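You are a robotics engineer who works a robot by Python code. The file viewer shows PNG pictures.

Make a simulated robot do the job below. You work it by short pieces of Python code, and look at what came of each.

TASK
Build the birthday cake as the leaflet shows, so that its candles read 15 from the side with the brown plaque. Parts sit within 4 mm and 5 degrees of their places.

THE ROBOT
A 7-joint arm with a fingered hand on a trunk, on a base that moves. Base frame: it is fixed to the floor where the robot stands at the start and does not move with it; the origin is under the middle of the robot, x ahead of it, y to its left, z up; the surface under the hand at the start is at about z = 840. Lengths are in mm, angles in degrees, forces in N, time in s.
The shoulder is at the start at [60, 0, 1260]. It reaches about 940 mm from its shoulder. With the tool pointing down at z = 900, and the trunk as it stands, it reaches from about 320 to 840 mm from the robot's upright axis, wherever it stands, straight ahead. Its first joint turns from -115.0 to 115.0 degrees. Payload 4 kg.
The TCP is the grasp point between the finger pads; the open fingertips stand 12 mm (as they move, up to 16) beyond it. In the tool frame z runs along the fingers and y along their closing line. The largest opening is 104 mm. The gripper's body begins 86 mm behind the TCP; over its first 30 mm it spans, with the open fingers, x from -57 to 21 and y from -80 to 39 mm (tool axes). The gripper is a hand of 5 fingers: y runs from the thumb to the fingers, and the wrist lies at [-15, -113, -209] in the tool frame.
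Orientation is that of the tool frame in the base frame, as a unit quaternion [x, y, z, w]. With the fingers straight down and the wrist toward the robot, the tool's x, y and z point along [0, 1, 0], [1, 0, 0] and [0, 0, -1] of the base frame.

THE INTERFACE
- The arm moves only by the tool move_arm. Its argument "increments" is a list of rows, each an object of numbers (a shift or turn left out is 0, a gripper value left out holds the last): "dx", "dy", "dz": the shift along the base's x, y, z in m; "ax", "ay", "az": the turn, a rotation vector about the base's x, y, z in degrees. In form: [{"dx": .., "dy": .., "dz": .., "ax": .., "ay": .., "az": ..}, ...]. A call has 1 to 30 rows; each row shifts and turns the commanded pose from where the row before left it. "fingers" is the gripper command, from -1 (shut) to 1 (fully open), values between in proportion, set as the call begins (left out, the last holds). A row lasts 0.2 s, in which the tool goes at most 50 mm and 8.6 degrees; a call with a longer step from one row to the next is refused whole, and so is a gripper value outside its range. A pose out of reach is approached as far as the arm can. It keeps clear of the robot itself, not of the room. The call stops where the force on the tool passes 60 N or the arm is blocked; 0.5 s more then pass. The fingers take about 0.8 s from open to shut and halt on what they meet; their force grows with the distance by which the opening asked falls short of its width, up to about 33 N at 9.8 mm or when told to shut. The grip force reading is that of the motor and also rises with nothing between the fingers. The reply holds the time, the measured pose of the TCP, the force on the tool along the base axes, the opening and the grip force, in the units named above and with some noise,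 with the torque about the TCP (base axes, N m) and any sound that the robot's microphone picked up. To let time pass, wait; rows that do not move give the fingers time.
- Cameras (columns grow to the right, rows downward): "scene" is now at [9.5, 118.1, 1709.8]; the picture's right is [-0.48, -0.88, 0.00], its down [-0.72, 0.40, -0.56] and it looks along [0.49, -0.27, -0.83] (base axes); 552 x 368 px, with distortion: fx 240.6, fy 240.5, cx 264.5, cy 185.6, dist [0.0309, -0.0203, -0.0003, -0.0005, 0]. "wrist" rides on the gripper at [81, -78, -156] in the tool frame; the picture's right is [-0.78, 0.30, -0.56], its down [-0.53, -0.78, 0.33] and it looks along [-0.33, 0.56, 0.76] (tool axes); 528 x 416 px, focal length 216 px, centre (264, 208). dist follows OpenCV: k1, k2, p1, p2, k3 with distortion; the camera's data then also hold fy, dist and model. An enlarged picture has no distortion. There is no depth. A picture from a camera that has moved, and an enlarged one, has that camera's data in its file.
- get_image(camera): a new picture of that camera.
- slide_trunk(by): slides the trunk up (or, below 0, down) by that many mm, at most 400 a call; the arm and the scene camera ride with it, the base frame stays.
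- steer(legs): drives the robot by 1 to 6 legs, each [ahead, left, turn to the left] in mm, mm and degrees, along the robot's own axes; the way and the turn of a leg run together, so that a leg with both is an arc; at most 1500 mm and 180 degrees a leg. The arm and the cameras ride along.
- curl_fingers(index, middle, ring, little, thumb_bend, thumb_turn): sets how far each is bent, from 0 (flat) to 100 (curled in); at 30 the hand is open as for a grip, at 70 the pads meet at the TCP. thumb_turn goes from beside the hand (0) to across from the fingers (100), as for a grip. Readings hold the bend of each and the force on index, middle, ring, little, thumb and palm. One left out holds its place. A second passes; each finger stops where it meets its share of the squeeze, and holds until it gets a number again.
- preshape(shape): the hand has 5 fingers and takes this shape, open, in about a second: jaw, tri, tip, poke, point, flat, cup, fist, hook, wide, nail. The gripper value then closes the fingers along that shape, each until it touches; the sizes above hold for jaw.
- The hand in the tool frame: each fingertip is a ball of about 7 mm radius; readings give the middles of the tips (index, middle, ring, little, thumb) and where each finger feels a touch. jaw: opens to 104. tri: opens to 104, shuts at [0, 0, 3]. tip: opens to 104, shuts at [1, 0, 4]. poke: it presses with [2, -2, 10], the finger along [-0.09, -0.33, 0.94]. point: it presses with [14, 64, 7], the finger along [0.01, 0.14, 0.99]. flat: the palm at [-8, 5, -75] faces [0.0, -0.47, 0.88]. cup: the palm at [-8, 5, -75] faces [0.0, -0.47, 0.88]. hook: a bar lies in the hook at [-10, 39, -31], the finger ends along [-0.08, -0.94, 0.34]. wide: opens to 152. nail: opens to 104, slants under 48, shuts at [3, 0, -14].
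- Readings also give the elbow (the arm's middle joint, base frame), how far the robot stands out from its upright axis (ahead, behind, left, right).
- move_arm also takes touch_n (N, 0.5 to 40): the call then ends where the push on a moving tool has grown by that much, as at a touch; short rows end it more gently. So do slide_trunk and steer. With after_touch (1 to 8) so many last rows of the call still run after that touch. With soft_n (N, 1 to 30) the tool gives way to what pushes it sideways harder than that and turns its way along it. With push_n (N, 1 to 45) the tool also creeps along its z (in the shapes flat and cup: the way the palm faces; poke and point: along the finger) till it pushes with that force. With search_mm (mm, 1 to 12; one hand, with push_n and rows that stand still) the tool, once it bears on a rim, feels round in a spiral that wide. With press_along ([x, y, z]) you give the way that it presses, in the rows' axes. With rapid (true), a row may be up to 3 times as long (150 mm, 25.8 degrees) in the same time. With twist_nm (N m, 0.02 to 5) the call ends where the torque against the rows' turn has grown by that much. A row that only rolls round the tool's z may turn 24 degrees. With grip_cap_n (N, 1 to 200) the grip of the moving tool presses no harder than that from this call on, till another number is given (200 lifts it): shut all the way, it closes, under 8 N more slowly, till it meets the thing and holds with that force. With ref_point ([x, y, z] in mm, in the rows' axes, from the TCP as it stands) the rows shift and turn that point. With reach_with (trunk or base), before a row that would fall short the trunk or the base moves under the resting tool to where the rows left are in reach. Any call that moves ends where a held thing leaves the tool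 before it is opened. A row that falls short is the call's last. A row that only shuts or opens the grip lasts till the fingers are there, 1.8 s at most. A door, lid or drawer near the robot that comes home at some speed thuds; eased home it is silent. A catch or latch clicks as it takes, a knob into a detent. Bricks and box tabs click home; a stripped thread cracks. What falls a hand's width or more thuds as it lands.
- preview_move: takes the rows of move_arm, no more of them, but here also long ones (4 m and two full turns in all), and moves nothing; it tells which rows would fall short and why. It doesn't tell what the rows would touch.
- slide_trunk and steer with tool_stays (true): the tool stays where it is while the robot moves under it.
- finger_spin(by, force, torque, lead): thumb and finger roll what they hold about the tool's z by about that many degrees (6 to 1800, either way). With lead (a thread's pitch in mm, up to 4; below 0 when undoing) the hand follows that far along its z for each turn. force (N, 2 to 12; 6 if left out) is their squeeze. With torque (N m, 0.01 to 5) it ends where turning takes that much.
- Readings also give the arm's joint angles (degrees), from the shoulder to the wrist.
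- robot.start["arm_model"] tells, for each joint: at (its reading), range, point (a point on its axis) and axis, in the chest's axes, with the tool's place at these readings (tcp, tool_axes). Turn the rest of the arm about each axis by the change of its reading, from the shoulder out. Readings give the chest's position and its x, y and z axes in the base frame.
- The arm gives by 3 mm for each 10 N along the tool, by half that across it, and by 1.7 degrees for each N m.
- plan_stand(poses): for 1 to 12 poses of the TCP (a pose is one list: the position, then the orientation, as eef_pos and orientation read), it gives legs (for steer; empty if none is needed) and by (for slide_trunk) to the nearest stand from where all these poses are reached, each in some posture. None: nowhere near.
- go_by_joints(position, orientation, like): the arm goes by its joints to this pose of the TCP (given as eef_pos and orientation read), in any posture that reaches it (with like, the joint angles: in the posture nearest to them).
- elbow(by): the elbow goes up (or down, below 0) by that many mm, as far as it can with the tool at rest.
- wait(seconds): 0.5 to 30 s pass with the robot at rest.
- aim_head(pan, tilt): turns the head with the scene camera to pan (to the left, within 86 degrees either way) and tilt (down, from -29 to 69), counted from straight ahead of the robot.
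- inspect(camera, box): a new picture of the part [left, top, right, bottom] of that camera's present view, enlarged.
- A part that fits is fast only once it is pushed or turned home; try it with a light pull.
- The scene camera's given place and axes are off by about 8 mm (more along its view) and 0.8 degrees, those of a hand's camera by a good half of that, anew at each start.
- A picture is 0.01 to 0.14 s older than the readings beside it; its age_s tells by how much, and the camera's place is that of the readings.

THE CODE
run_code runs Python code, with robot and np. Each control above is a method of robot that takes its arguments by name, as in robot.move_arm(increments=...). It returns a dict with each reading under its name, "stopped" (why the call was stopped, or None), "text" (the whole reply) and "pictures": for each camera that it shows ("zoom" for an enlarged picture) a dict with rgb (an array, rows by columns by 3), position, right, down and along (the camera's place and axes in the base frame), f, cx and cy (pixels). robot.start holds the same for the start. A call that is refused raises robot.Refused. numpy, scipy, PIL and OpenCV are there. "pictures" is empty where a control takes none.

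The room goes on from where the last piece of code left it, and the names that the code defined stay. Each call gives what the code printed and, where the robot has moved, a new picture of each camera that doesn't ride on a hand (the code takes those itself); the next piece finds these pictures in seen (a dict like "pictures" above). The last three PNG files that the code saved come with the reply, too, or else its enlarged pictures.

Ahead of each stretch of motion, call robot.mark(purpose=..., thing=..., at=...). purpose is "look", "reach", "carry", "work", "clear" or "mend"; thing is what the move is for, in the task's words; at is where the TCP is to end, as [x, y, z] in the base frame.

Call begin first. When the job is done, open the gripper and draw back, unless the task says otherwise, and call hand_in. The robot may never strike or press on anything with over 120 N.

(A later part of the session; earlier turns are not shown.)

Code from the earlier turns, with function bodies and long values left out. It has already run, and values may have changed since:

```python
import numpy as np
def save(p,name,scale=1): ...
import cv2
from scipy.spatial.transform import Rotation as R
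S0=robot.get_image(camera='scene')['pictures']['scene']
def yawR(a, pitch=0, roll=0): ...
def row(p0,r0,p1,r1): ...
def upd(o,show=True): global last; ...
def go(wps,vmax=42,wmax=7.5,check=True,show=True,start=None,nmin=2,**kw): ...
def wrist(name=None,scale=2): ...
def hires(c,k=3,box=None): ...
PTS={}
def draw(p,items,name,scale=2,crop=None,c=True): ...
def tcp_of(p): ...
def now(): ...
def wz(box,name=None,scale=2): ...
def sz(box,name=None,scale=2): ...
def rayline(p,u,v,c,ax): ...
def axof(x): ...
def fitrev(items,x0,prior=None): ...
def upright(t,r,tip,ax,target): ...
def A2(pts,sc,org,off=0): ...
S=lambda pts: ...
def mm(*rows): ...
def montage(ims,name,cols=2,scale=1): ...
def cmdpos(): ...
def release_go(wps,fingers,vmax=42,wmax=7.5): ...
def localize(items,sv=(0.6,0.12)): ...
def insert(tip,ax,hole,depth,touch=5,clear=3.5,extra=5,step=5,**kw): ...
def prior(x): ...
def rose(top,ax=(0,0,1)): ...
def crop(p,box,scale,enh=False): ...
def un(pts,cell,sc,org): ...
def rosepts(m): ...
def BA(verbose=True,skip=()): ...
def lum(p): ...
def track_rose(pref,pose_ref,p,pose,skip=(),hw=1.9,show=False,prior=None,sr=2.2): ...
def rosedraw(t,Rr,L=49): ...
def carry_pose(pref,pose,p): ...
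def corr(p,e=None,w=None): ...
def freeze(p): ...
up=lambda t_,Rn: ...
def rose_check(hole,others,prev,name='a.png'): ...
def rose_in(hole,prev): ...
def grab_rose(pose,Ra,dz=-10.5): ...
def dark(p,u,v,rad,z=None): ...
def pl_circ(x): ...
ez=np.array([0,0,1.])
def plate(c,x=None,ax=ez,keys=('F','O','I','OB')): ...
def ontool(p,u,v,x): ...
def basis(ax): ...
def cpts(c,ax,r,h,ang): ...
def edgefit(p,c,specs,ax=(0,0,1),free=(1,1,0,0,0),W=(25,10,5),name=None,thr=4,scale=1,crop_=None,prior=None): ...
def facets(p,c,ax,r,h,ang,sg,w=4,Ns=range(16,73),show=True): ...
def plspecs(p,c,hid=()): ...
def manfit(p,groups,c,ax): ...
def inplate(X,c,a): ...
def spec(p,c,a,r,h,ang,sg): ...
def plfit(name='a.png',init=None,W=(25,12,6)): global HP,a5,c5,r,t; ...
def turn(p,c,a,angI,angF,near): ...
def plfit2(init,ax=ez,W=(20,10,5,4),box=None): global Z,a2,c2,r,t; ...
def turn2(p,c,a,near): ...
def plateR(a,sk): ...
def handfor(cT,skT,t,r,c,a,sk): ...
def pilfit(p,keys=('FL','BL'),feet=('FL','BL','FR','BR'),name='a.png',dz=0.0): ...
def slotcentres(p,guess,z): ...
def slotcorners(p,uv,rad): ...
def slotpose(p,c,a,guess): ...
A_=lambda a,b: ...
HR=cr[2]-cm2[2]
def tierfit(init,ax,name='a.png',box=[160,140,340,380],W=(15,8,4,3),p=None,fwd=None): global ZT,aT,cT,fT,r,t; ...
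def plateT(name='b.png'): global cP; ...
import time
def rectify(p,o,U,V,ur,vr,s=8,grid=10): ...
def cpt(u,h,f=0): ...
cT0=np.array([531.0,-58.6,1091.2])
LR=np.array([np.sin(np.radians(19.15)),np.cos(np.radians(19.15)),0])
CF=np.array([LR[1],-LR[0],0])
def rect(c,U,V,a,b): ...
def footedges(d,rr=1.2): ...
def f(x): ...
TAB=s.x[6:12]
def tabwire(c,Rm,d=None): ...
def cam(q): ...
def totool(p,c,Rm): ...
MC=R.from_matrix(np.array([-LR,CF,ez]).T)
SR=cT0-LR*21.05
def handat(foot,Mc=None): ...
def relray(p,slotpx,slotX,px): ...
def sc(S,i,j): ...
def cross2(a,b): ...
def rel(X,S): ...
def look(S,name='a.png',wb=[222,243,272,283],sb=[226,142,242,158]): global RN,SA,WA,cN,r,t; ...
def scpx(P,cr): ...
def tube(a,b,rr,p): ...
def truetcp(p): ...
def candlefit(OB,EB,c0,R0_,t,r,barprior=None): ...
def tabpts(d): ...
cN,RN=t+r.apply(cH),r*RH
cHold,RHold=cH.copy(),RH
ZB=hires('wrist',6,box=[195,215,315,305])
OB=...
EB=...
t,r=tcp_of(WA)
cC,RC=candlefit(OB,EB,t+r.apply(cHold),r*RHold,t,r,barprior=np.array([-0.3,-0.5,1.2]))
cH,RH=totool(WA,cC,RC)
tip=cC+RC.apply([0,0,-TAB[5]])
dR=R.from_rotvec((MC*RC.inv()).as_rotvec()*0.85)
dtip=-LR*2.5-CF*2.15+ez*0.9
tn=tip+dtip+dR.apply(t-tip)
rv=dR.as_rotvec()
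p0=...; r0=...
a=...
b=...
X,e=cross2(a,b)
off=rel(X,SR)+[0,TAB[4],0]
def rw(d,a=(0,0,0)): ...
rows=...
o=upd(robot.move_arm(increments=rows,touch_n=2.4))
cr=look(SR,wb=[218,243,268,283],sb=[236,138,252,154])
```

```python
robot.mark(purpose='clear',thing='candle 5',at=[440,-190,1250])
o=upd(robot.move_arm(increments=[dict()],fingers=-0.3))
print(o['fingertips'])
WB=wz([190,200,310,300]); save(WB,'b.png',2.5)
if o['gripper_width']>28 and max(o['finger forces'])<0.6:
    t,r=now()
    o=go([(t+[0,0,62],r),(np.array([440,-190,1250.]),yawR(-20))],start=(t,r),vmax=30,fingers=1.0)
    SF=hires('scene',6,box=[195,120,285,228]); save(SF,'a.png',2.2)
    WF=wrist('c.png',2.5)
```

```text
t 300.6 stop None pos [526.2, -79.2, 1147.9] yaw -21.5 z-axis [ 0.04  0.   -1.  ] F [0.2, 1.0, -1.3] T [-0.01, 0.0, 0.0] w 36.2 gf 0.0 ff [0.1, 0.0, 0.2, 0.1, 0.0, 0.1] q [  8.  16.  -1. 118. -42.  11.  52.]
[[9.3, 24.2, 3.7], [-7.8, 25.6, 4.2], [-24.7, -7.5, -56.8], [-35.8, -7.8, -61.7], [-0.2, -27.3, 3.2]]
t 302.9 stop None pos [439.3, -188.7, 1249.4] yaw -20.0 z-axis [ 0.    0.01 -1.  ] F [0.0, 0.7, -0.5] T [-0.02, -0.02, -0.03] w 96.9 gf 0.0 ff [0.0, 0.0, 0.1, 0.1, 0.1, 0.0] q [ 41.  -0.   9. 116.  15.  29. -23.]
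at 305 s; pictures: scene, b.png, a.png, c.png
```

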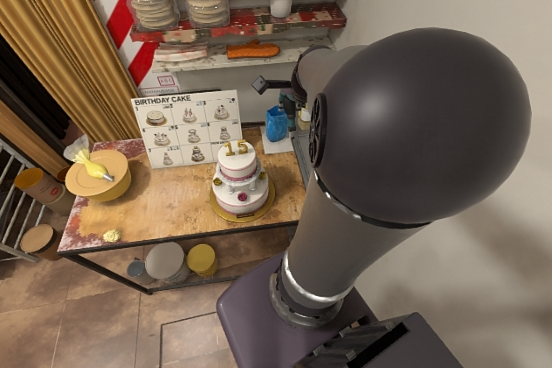

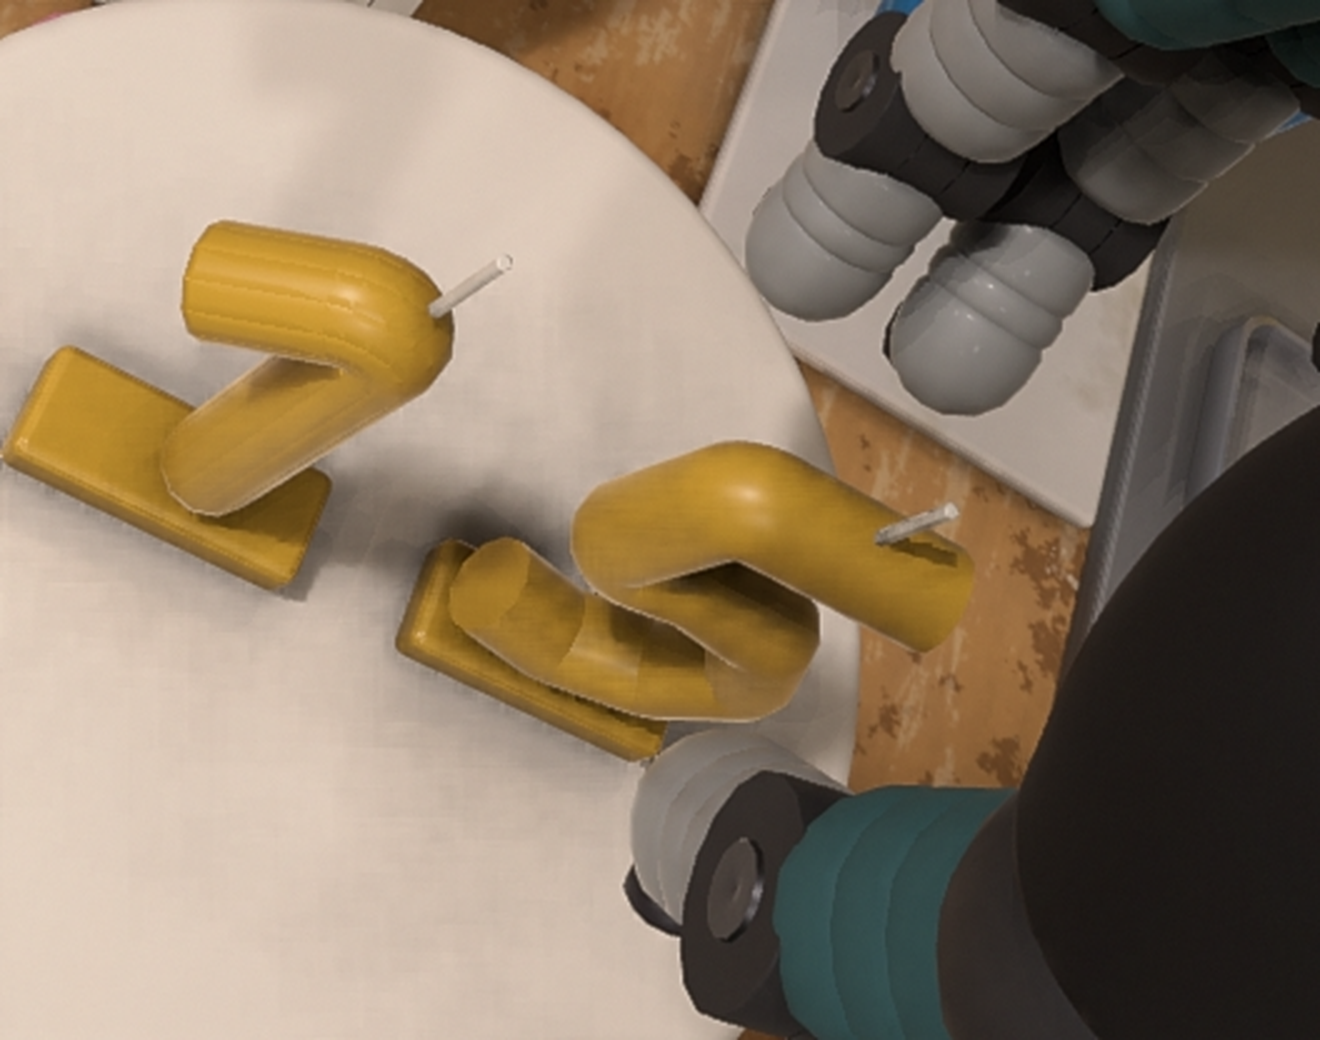

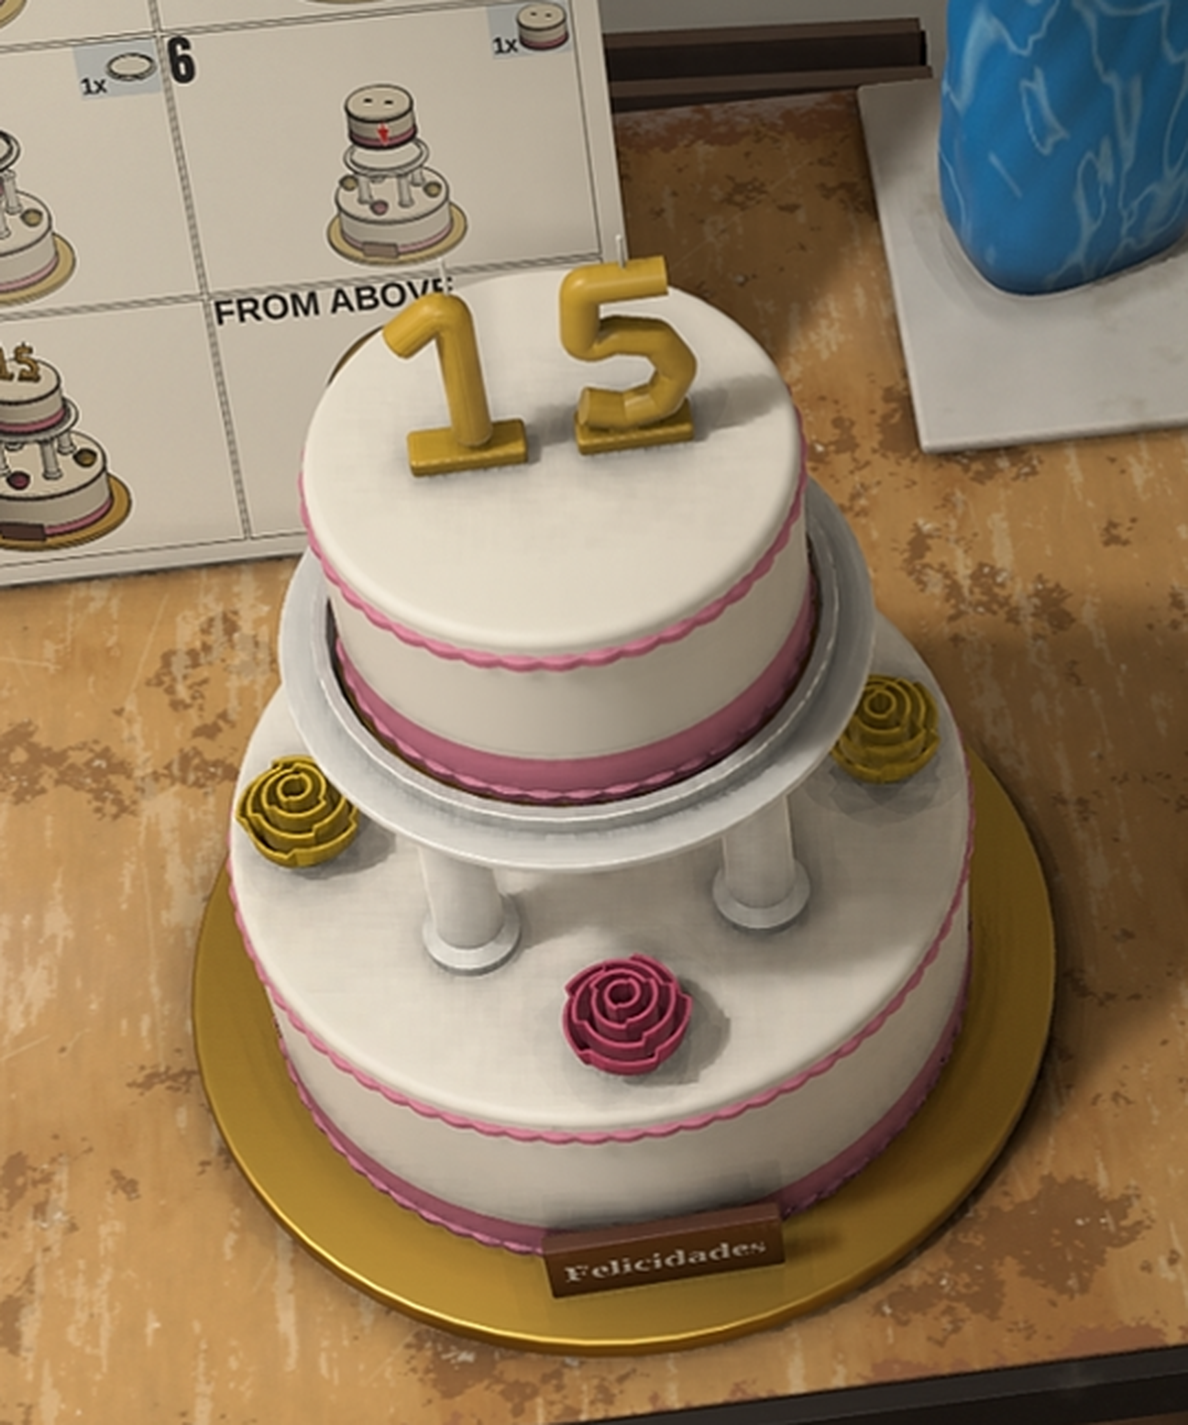

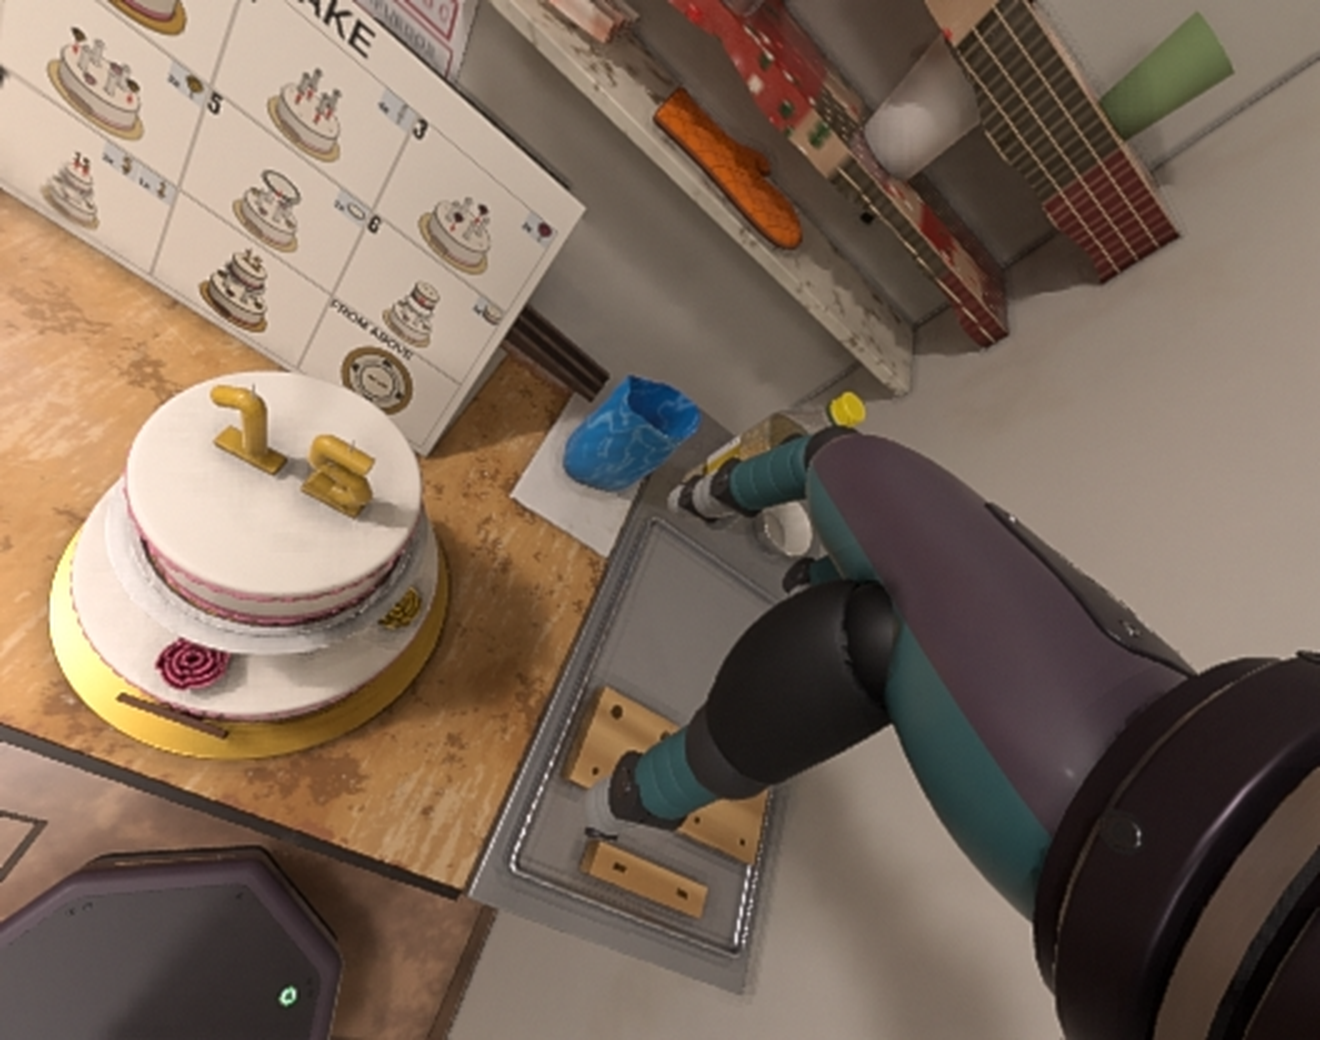

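```python
HL=hires('wrist',6,box=[0,45,215,180]); save(HL,'a.png',1.35)
HCk=hires('wrist',6,box=[10,140,190,310])
base=np.mean([PTS[k] for k in('FL','FR','BL','BR')],0); print('base centre',base)
ideal=np.r_[base[:2],1091.2]
def items():
    its=[(cpts(ideal,ez,63.8,-2.5,np.arange(0,361,4.)),),(cpts(np.r_[base[:2],1019.5],ez,82,0,np.arange(0,361,4.)),(0,160,255))]
    for sgn in(1,-1):
        c_=ideal+LR*21.05*sgn; its+=[(tabwire(c_,MC)[3][0],(255,0,0)),(c_+MC.apply([1.6,0,70.3]),(255,0,0))]
    return its
montage([draw(HCk,items(),None,scale=0.85),draw(SF,items(),None,scale=1.55)],'b.png')
S_end=robot.get_image(camera='scene')['pictures']['scene']
montage([cv2.resize(robot.start['pictures']['scene']['rgb'],None,fx=2,fy=2,interpolation=cv2.INTER_CUBIC) if 'pictures' in robot.start else S0['rgb'],cv2.resize(S_end['rgb'],None,fx=2,fy=2,interpolation=cv2.INTER_CUBIC)],'c.png',cols=1)
```

```text
base centre [532.03 -57.29 933.86]
at 315 s; pictures: a.png, b.png, c.png
```

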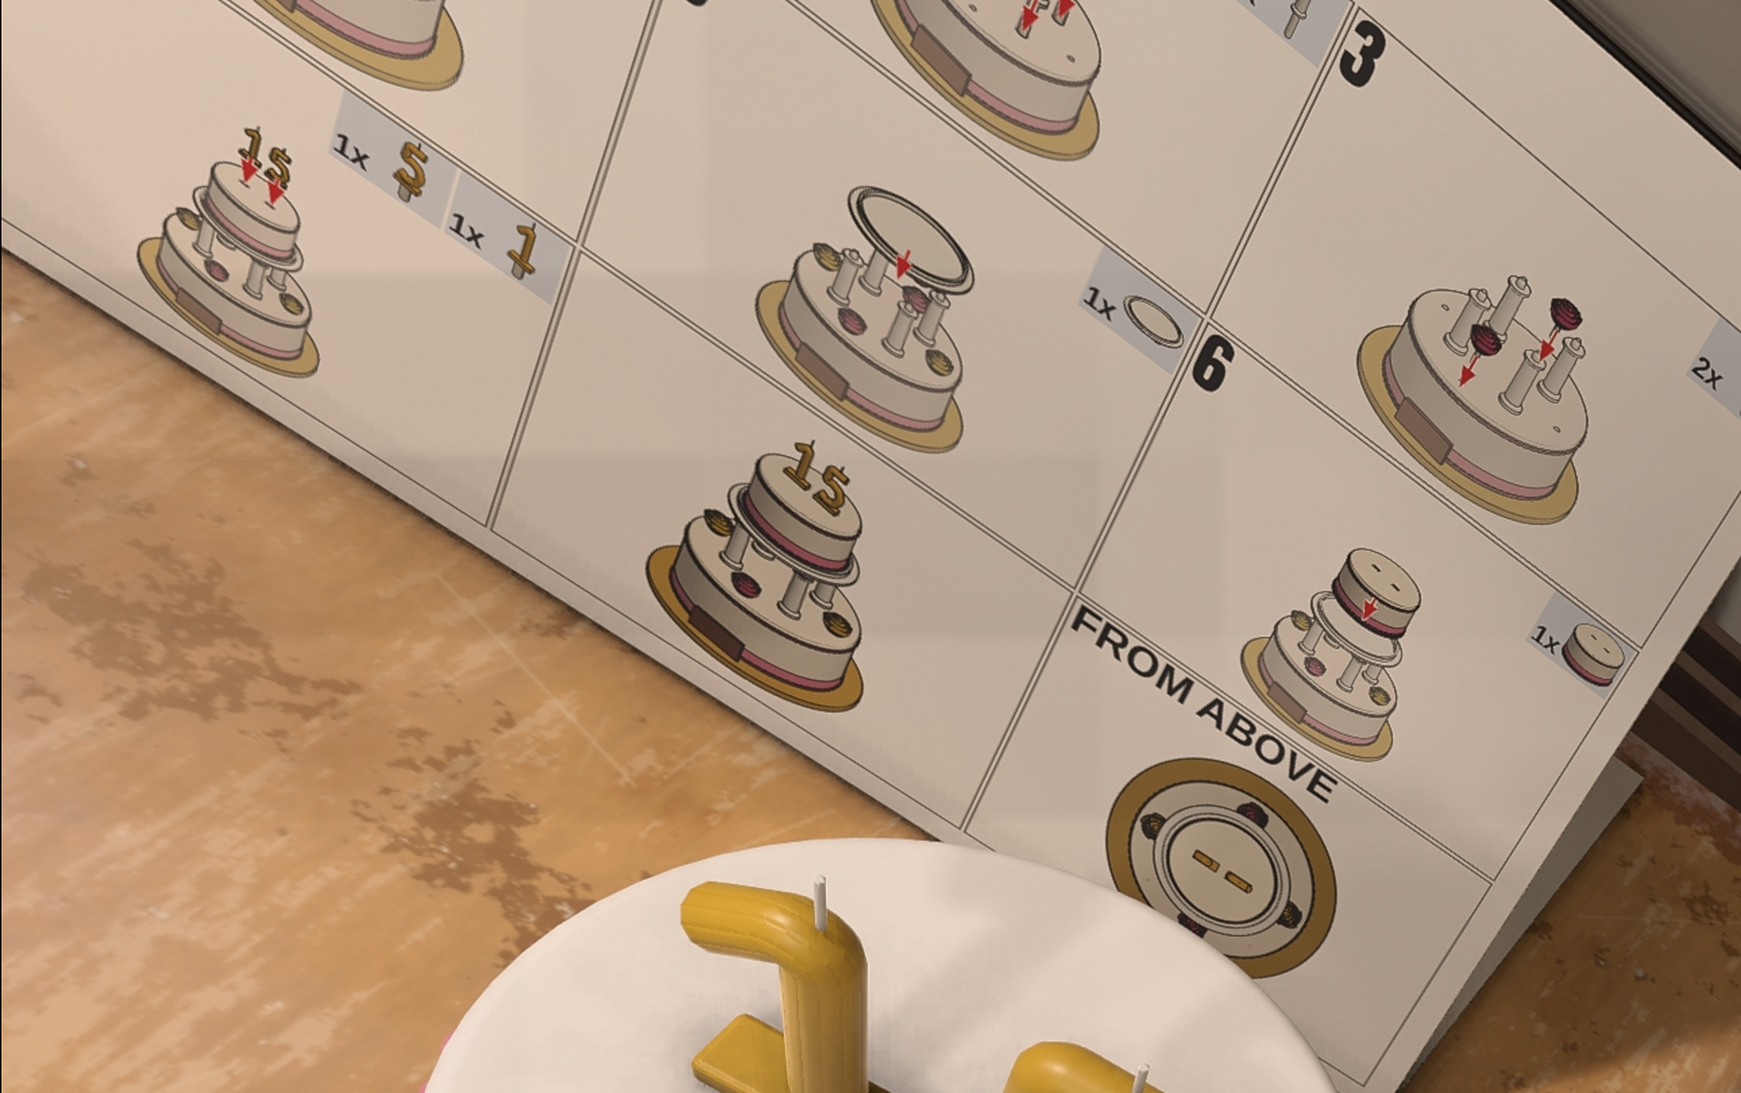

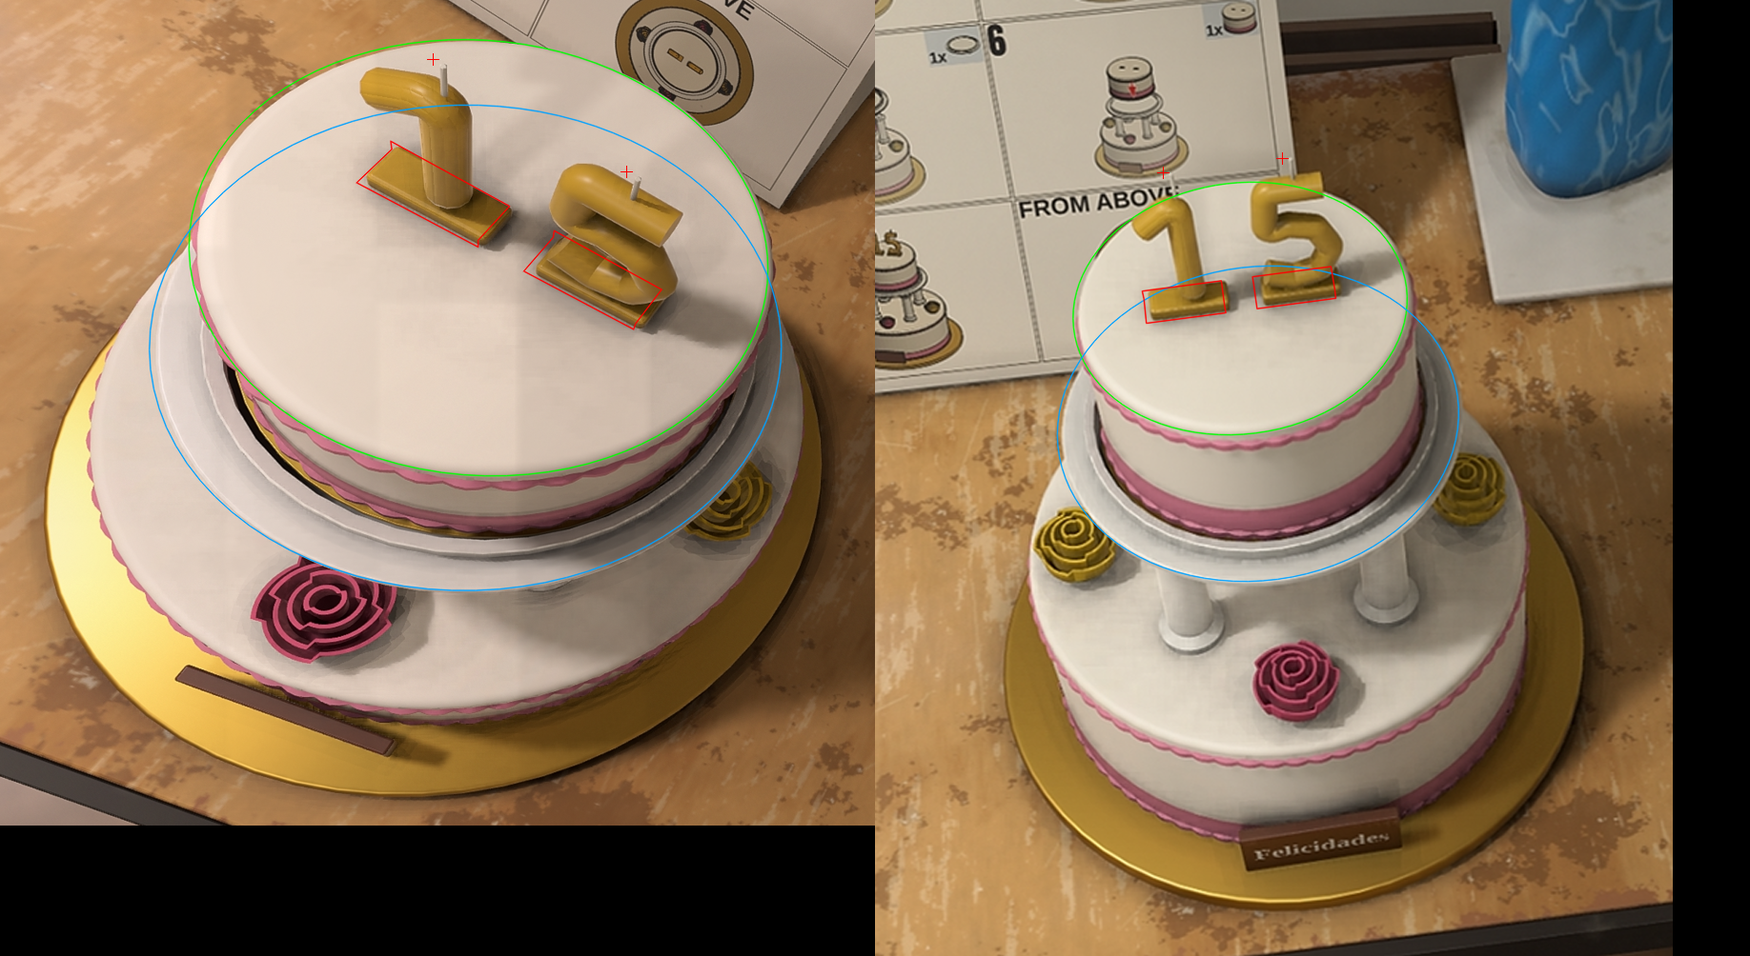

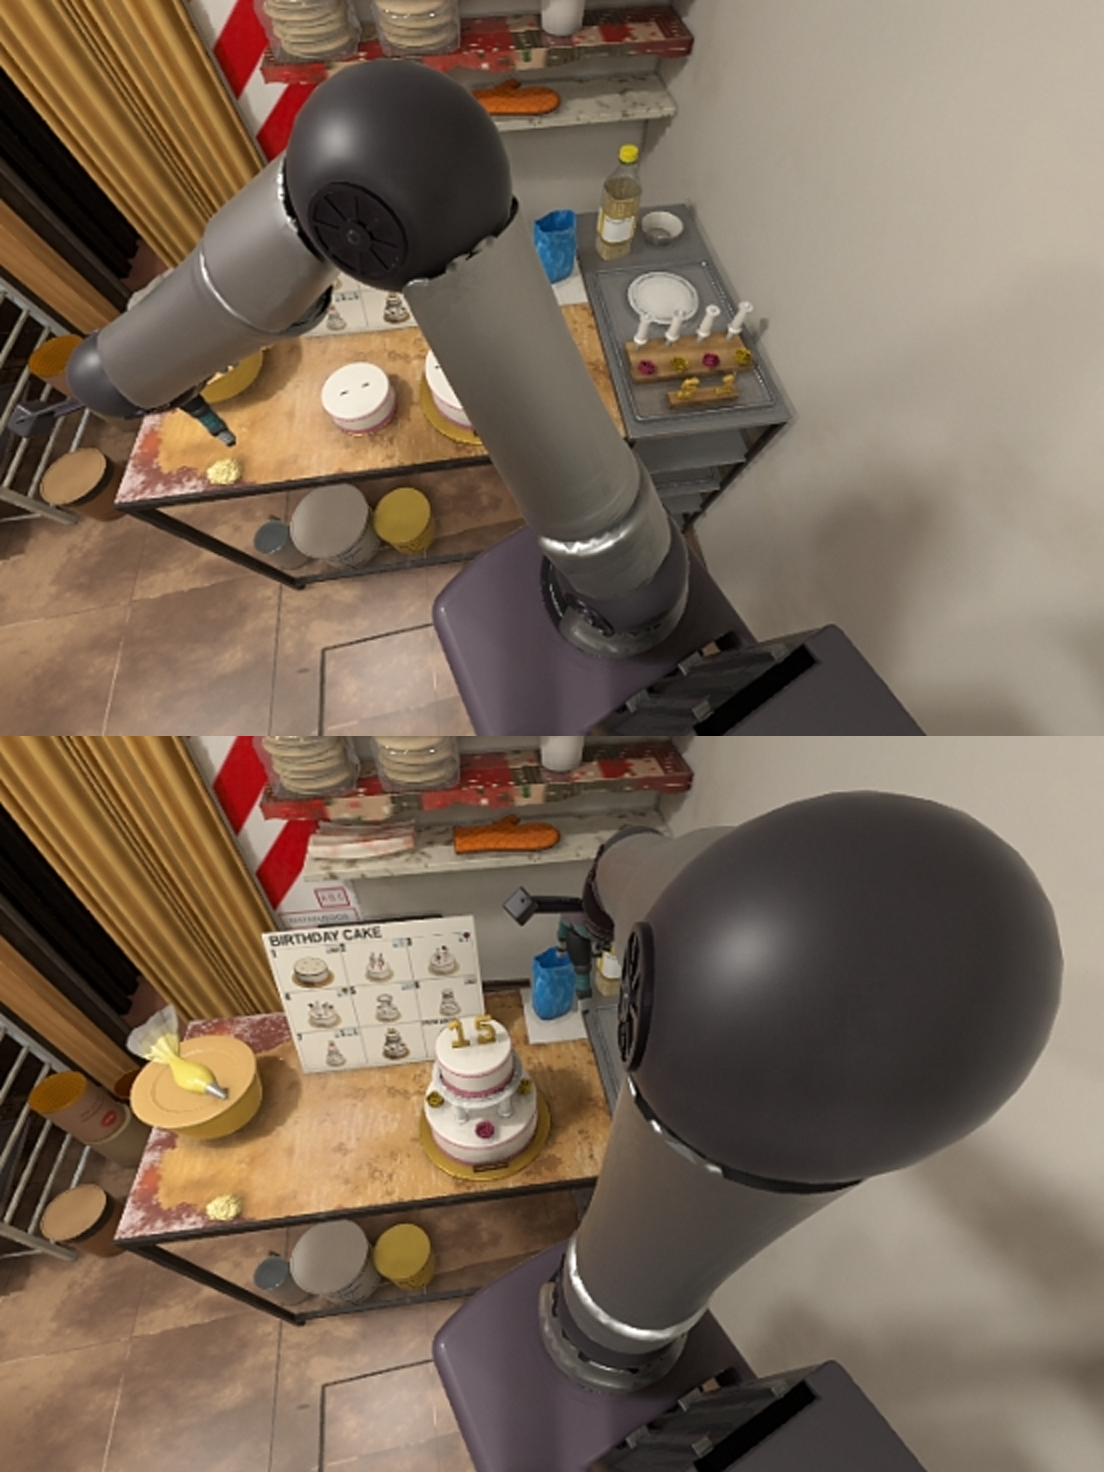

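```python
SG=hires('scene',6,box=[195,120,285,228])
g0=cv2.cvtColor(SF['rgb'],cv2.COLOR_RGB2GRAY).astype(np.float32); g1=cv2.cvtColor(SG['rgb'],cv2.COLOR_RGB2GRAY).astype(np.float32)
for n,(x0,y0,x1,y1) in dict(one=(165,110,245,222),five=(248,100,322,212),tier=(130,230,375,380),front=(180,380,330,500),leaflet=(0,0,270,110)).items():
    w=cv2.createHanningWindow((x1-x0,y1-y0),cv2.CV_32F)
    print(n,np.round(cv2.phaseCorrelate(g0[y0:y1,x0:x1].copy(),g1[y0:y1,x0:x1].copy(),w)[0],2),'px (1 px ~ 0.55 mm)')
for i in range(3):
    o_=robot.get_image(camera='wrist'); print(o_.get('time'),o_.get('gripper_width'),o_.get('bend')); time.sleep(1)
# tilt and place of the top tier and candles from the two present views
HCk=hires('wrist',6,box=[10,140,190,310])
q=corr(HCk); az=np.degrees(np.arctan2(*(q['position']-cT0)[1::-1]))
c_,a_=edgefit(HCk,cT0,[(63.8,-2.5,np.r_[np.arange(-175,-95,2.),np.arange(95,130,2.)]+az,0),(64.3,HR,np.arange(-45,45,1.5)+az,1)],free=(1,1,1,1,1),W=(10,6,3),thr=2,prior=(5,5,5,.05,.05),name='a.png',scale=1.3)
save(SG,'b.png',2)
```

```text
one [-0.    0.02] px (1 px ~ 0.55 mm)
five [0.52 0.  ] px (1 px ~ 0.55 mm)
tier [-0.   -0.01] px (1 px ~ 0.55 mm)
front [ 0.01 -0.01] px (1 px ~ 0.55 mm)
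leaflet [-0.01 -0.01] px (1 px ~ 0.55 mm)
None None None
None None None
None None None
fit c [ 529.18  -58.46 1091.8 ] tilt deg [-3.61  0.52] n 117 med res 0.27
at 325 s; pictures: a.png, b.png
```

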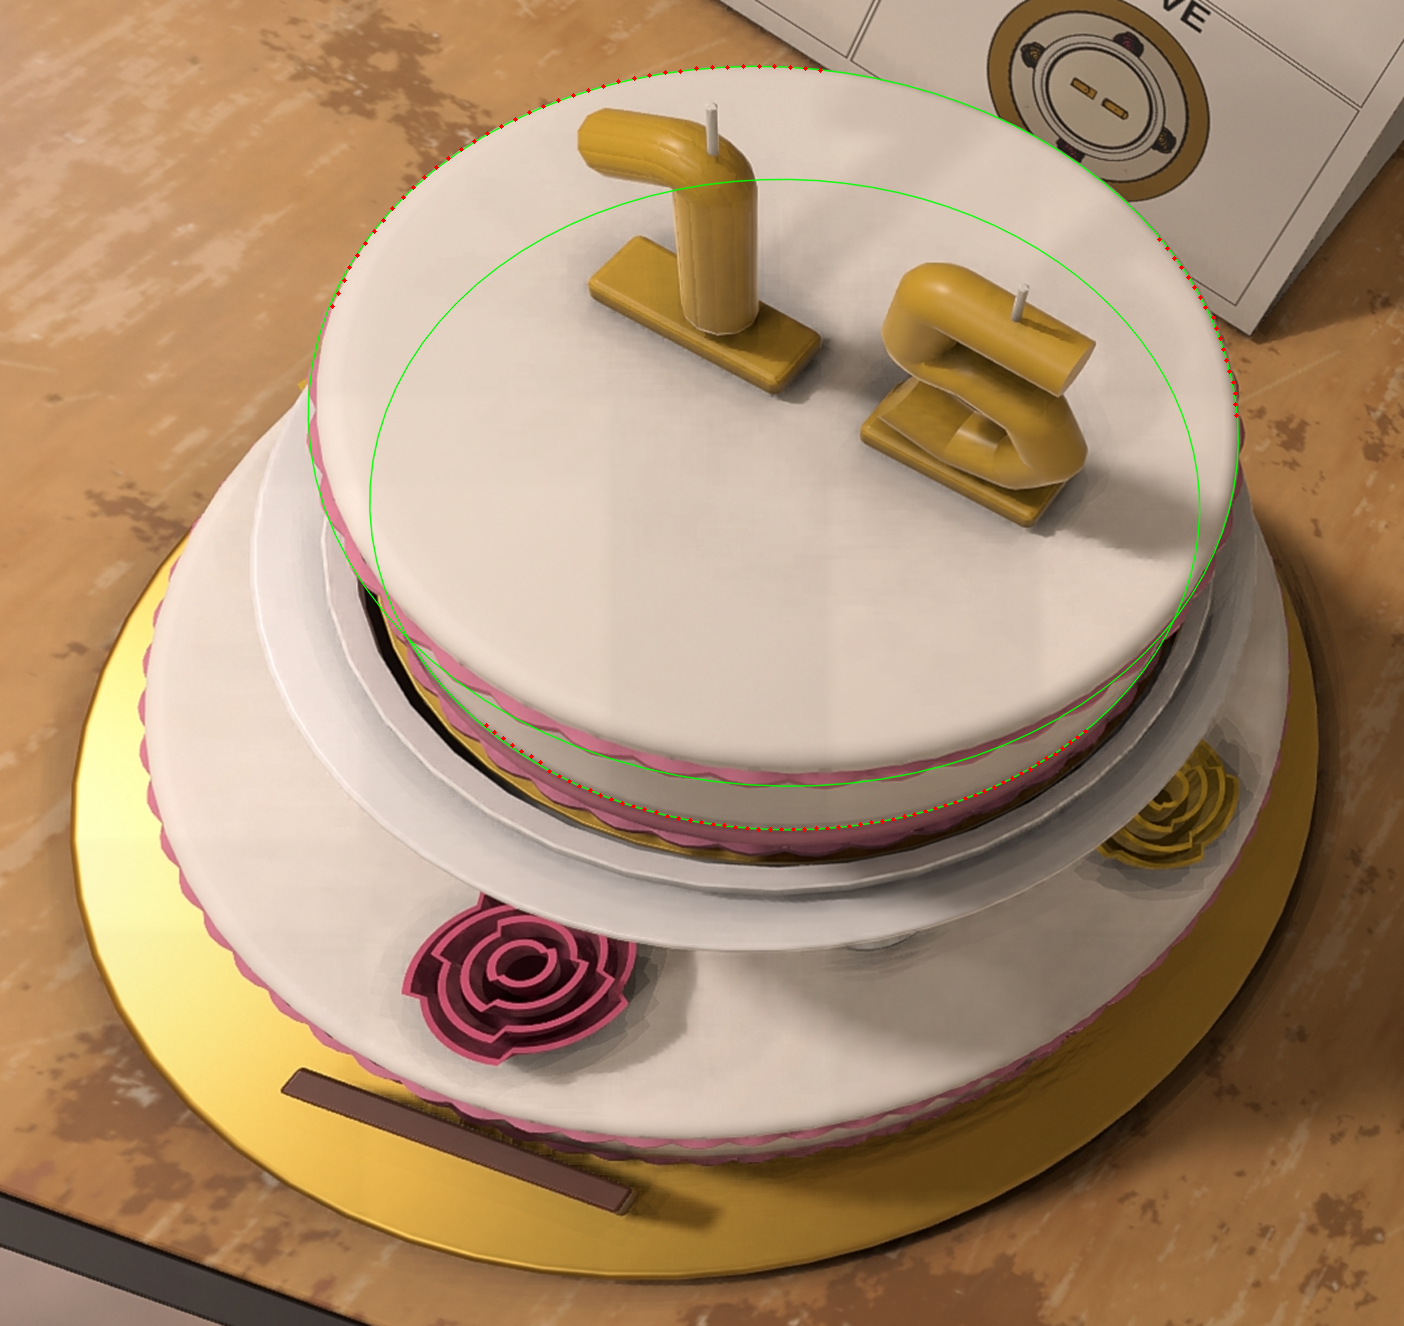

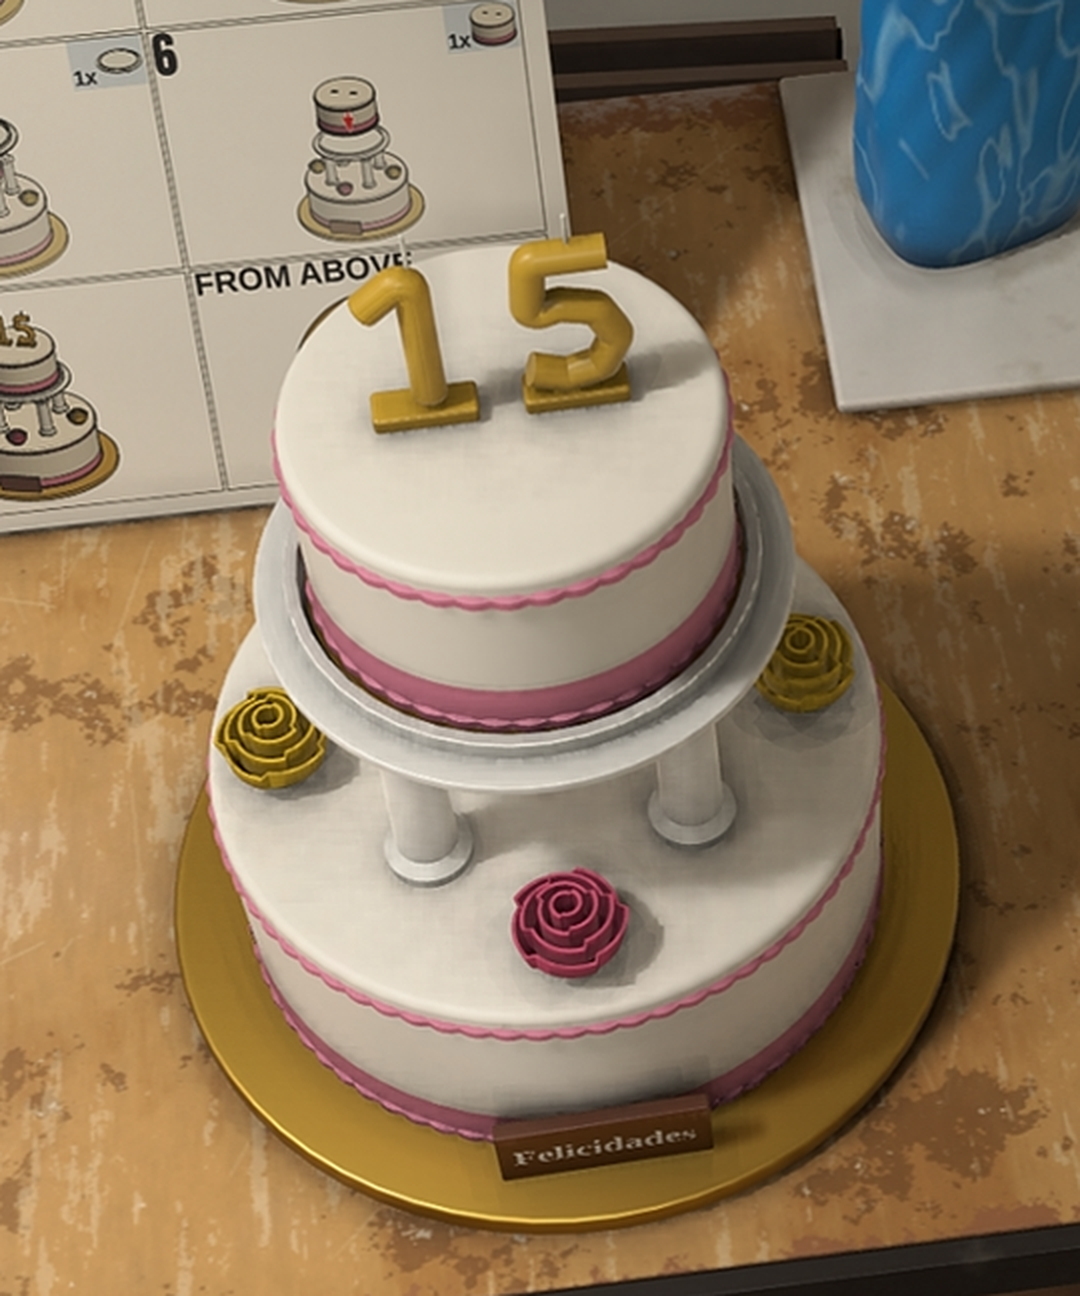

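```python
print('HR',HR)
SG2=hires('scene',6,box=[195,120,285,228]); g2=cv2.cvtColor(SG2['rgb'],cv2.COLOR_RGB2GRAY).astype(np.float32)
for n,(x0,y0,x1,y1) in dict(one=(165,105,245,225),five=(246,95,326,215)).items():
    w=cv2.createHanningWindow((x1-x0,y1-y0),cv2.CV_32F)
    print(n,np.round(cv2.phaseCorrelate(g0[y0:y1,x0:x1].copy(),g2[y0:y1,x0:x1].copy(),w)[0],2))
WV=wz([78,146,158,212],'a.png',3); SV=sz([220,136,252,158],'b.png',3)
print(WV['rgb'].shape,SV['rgb'].shape)
```

```text
HR -47.629865745881375
one [0.01 0.02]
five [ 0.01 -0.02]
(416, 528, 3) (372, 552, 3)
at 329 s; pictures: a.png, b.png
```

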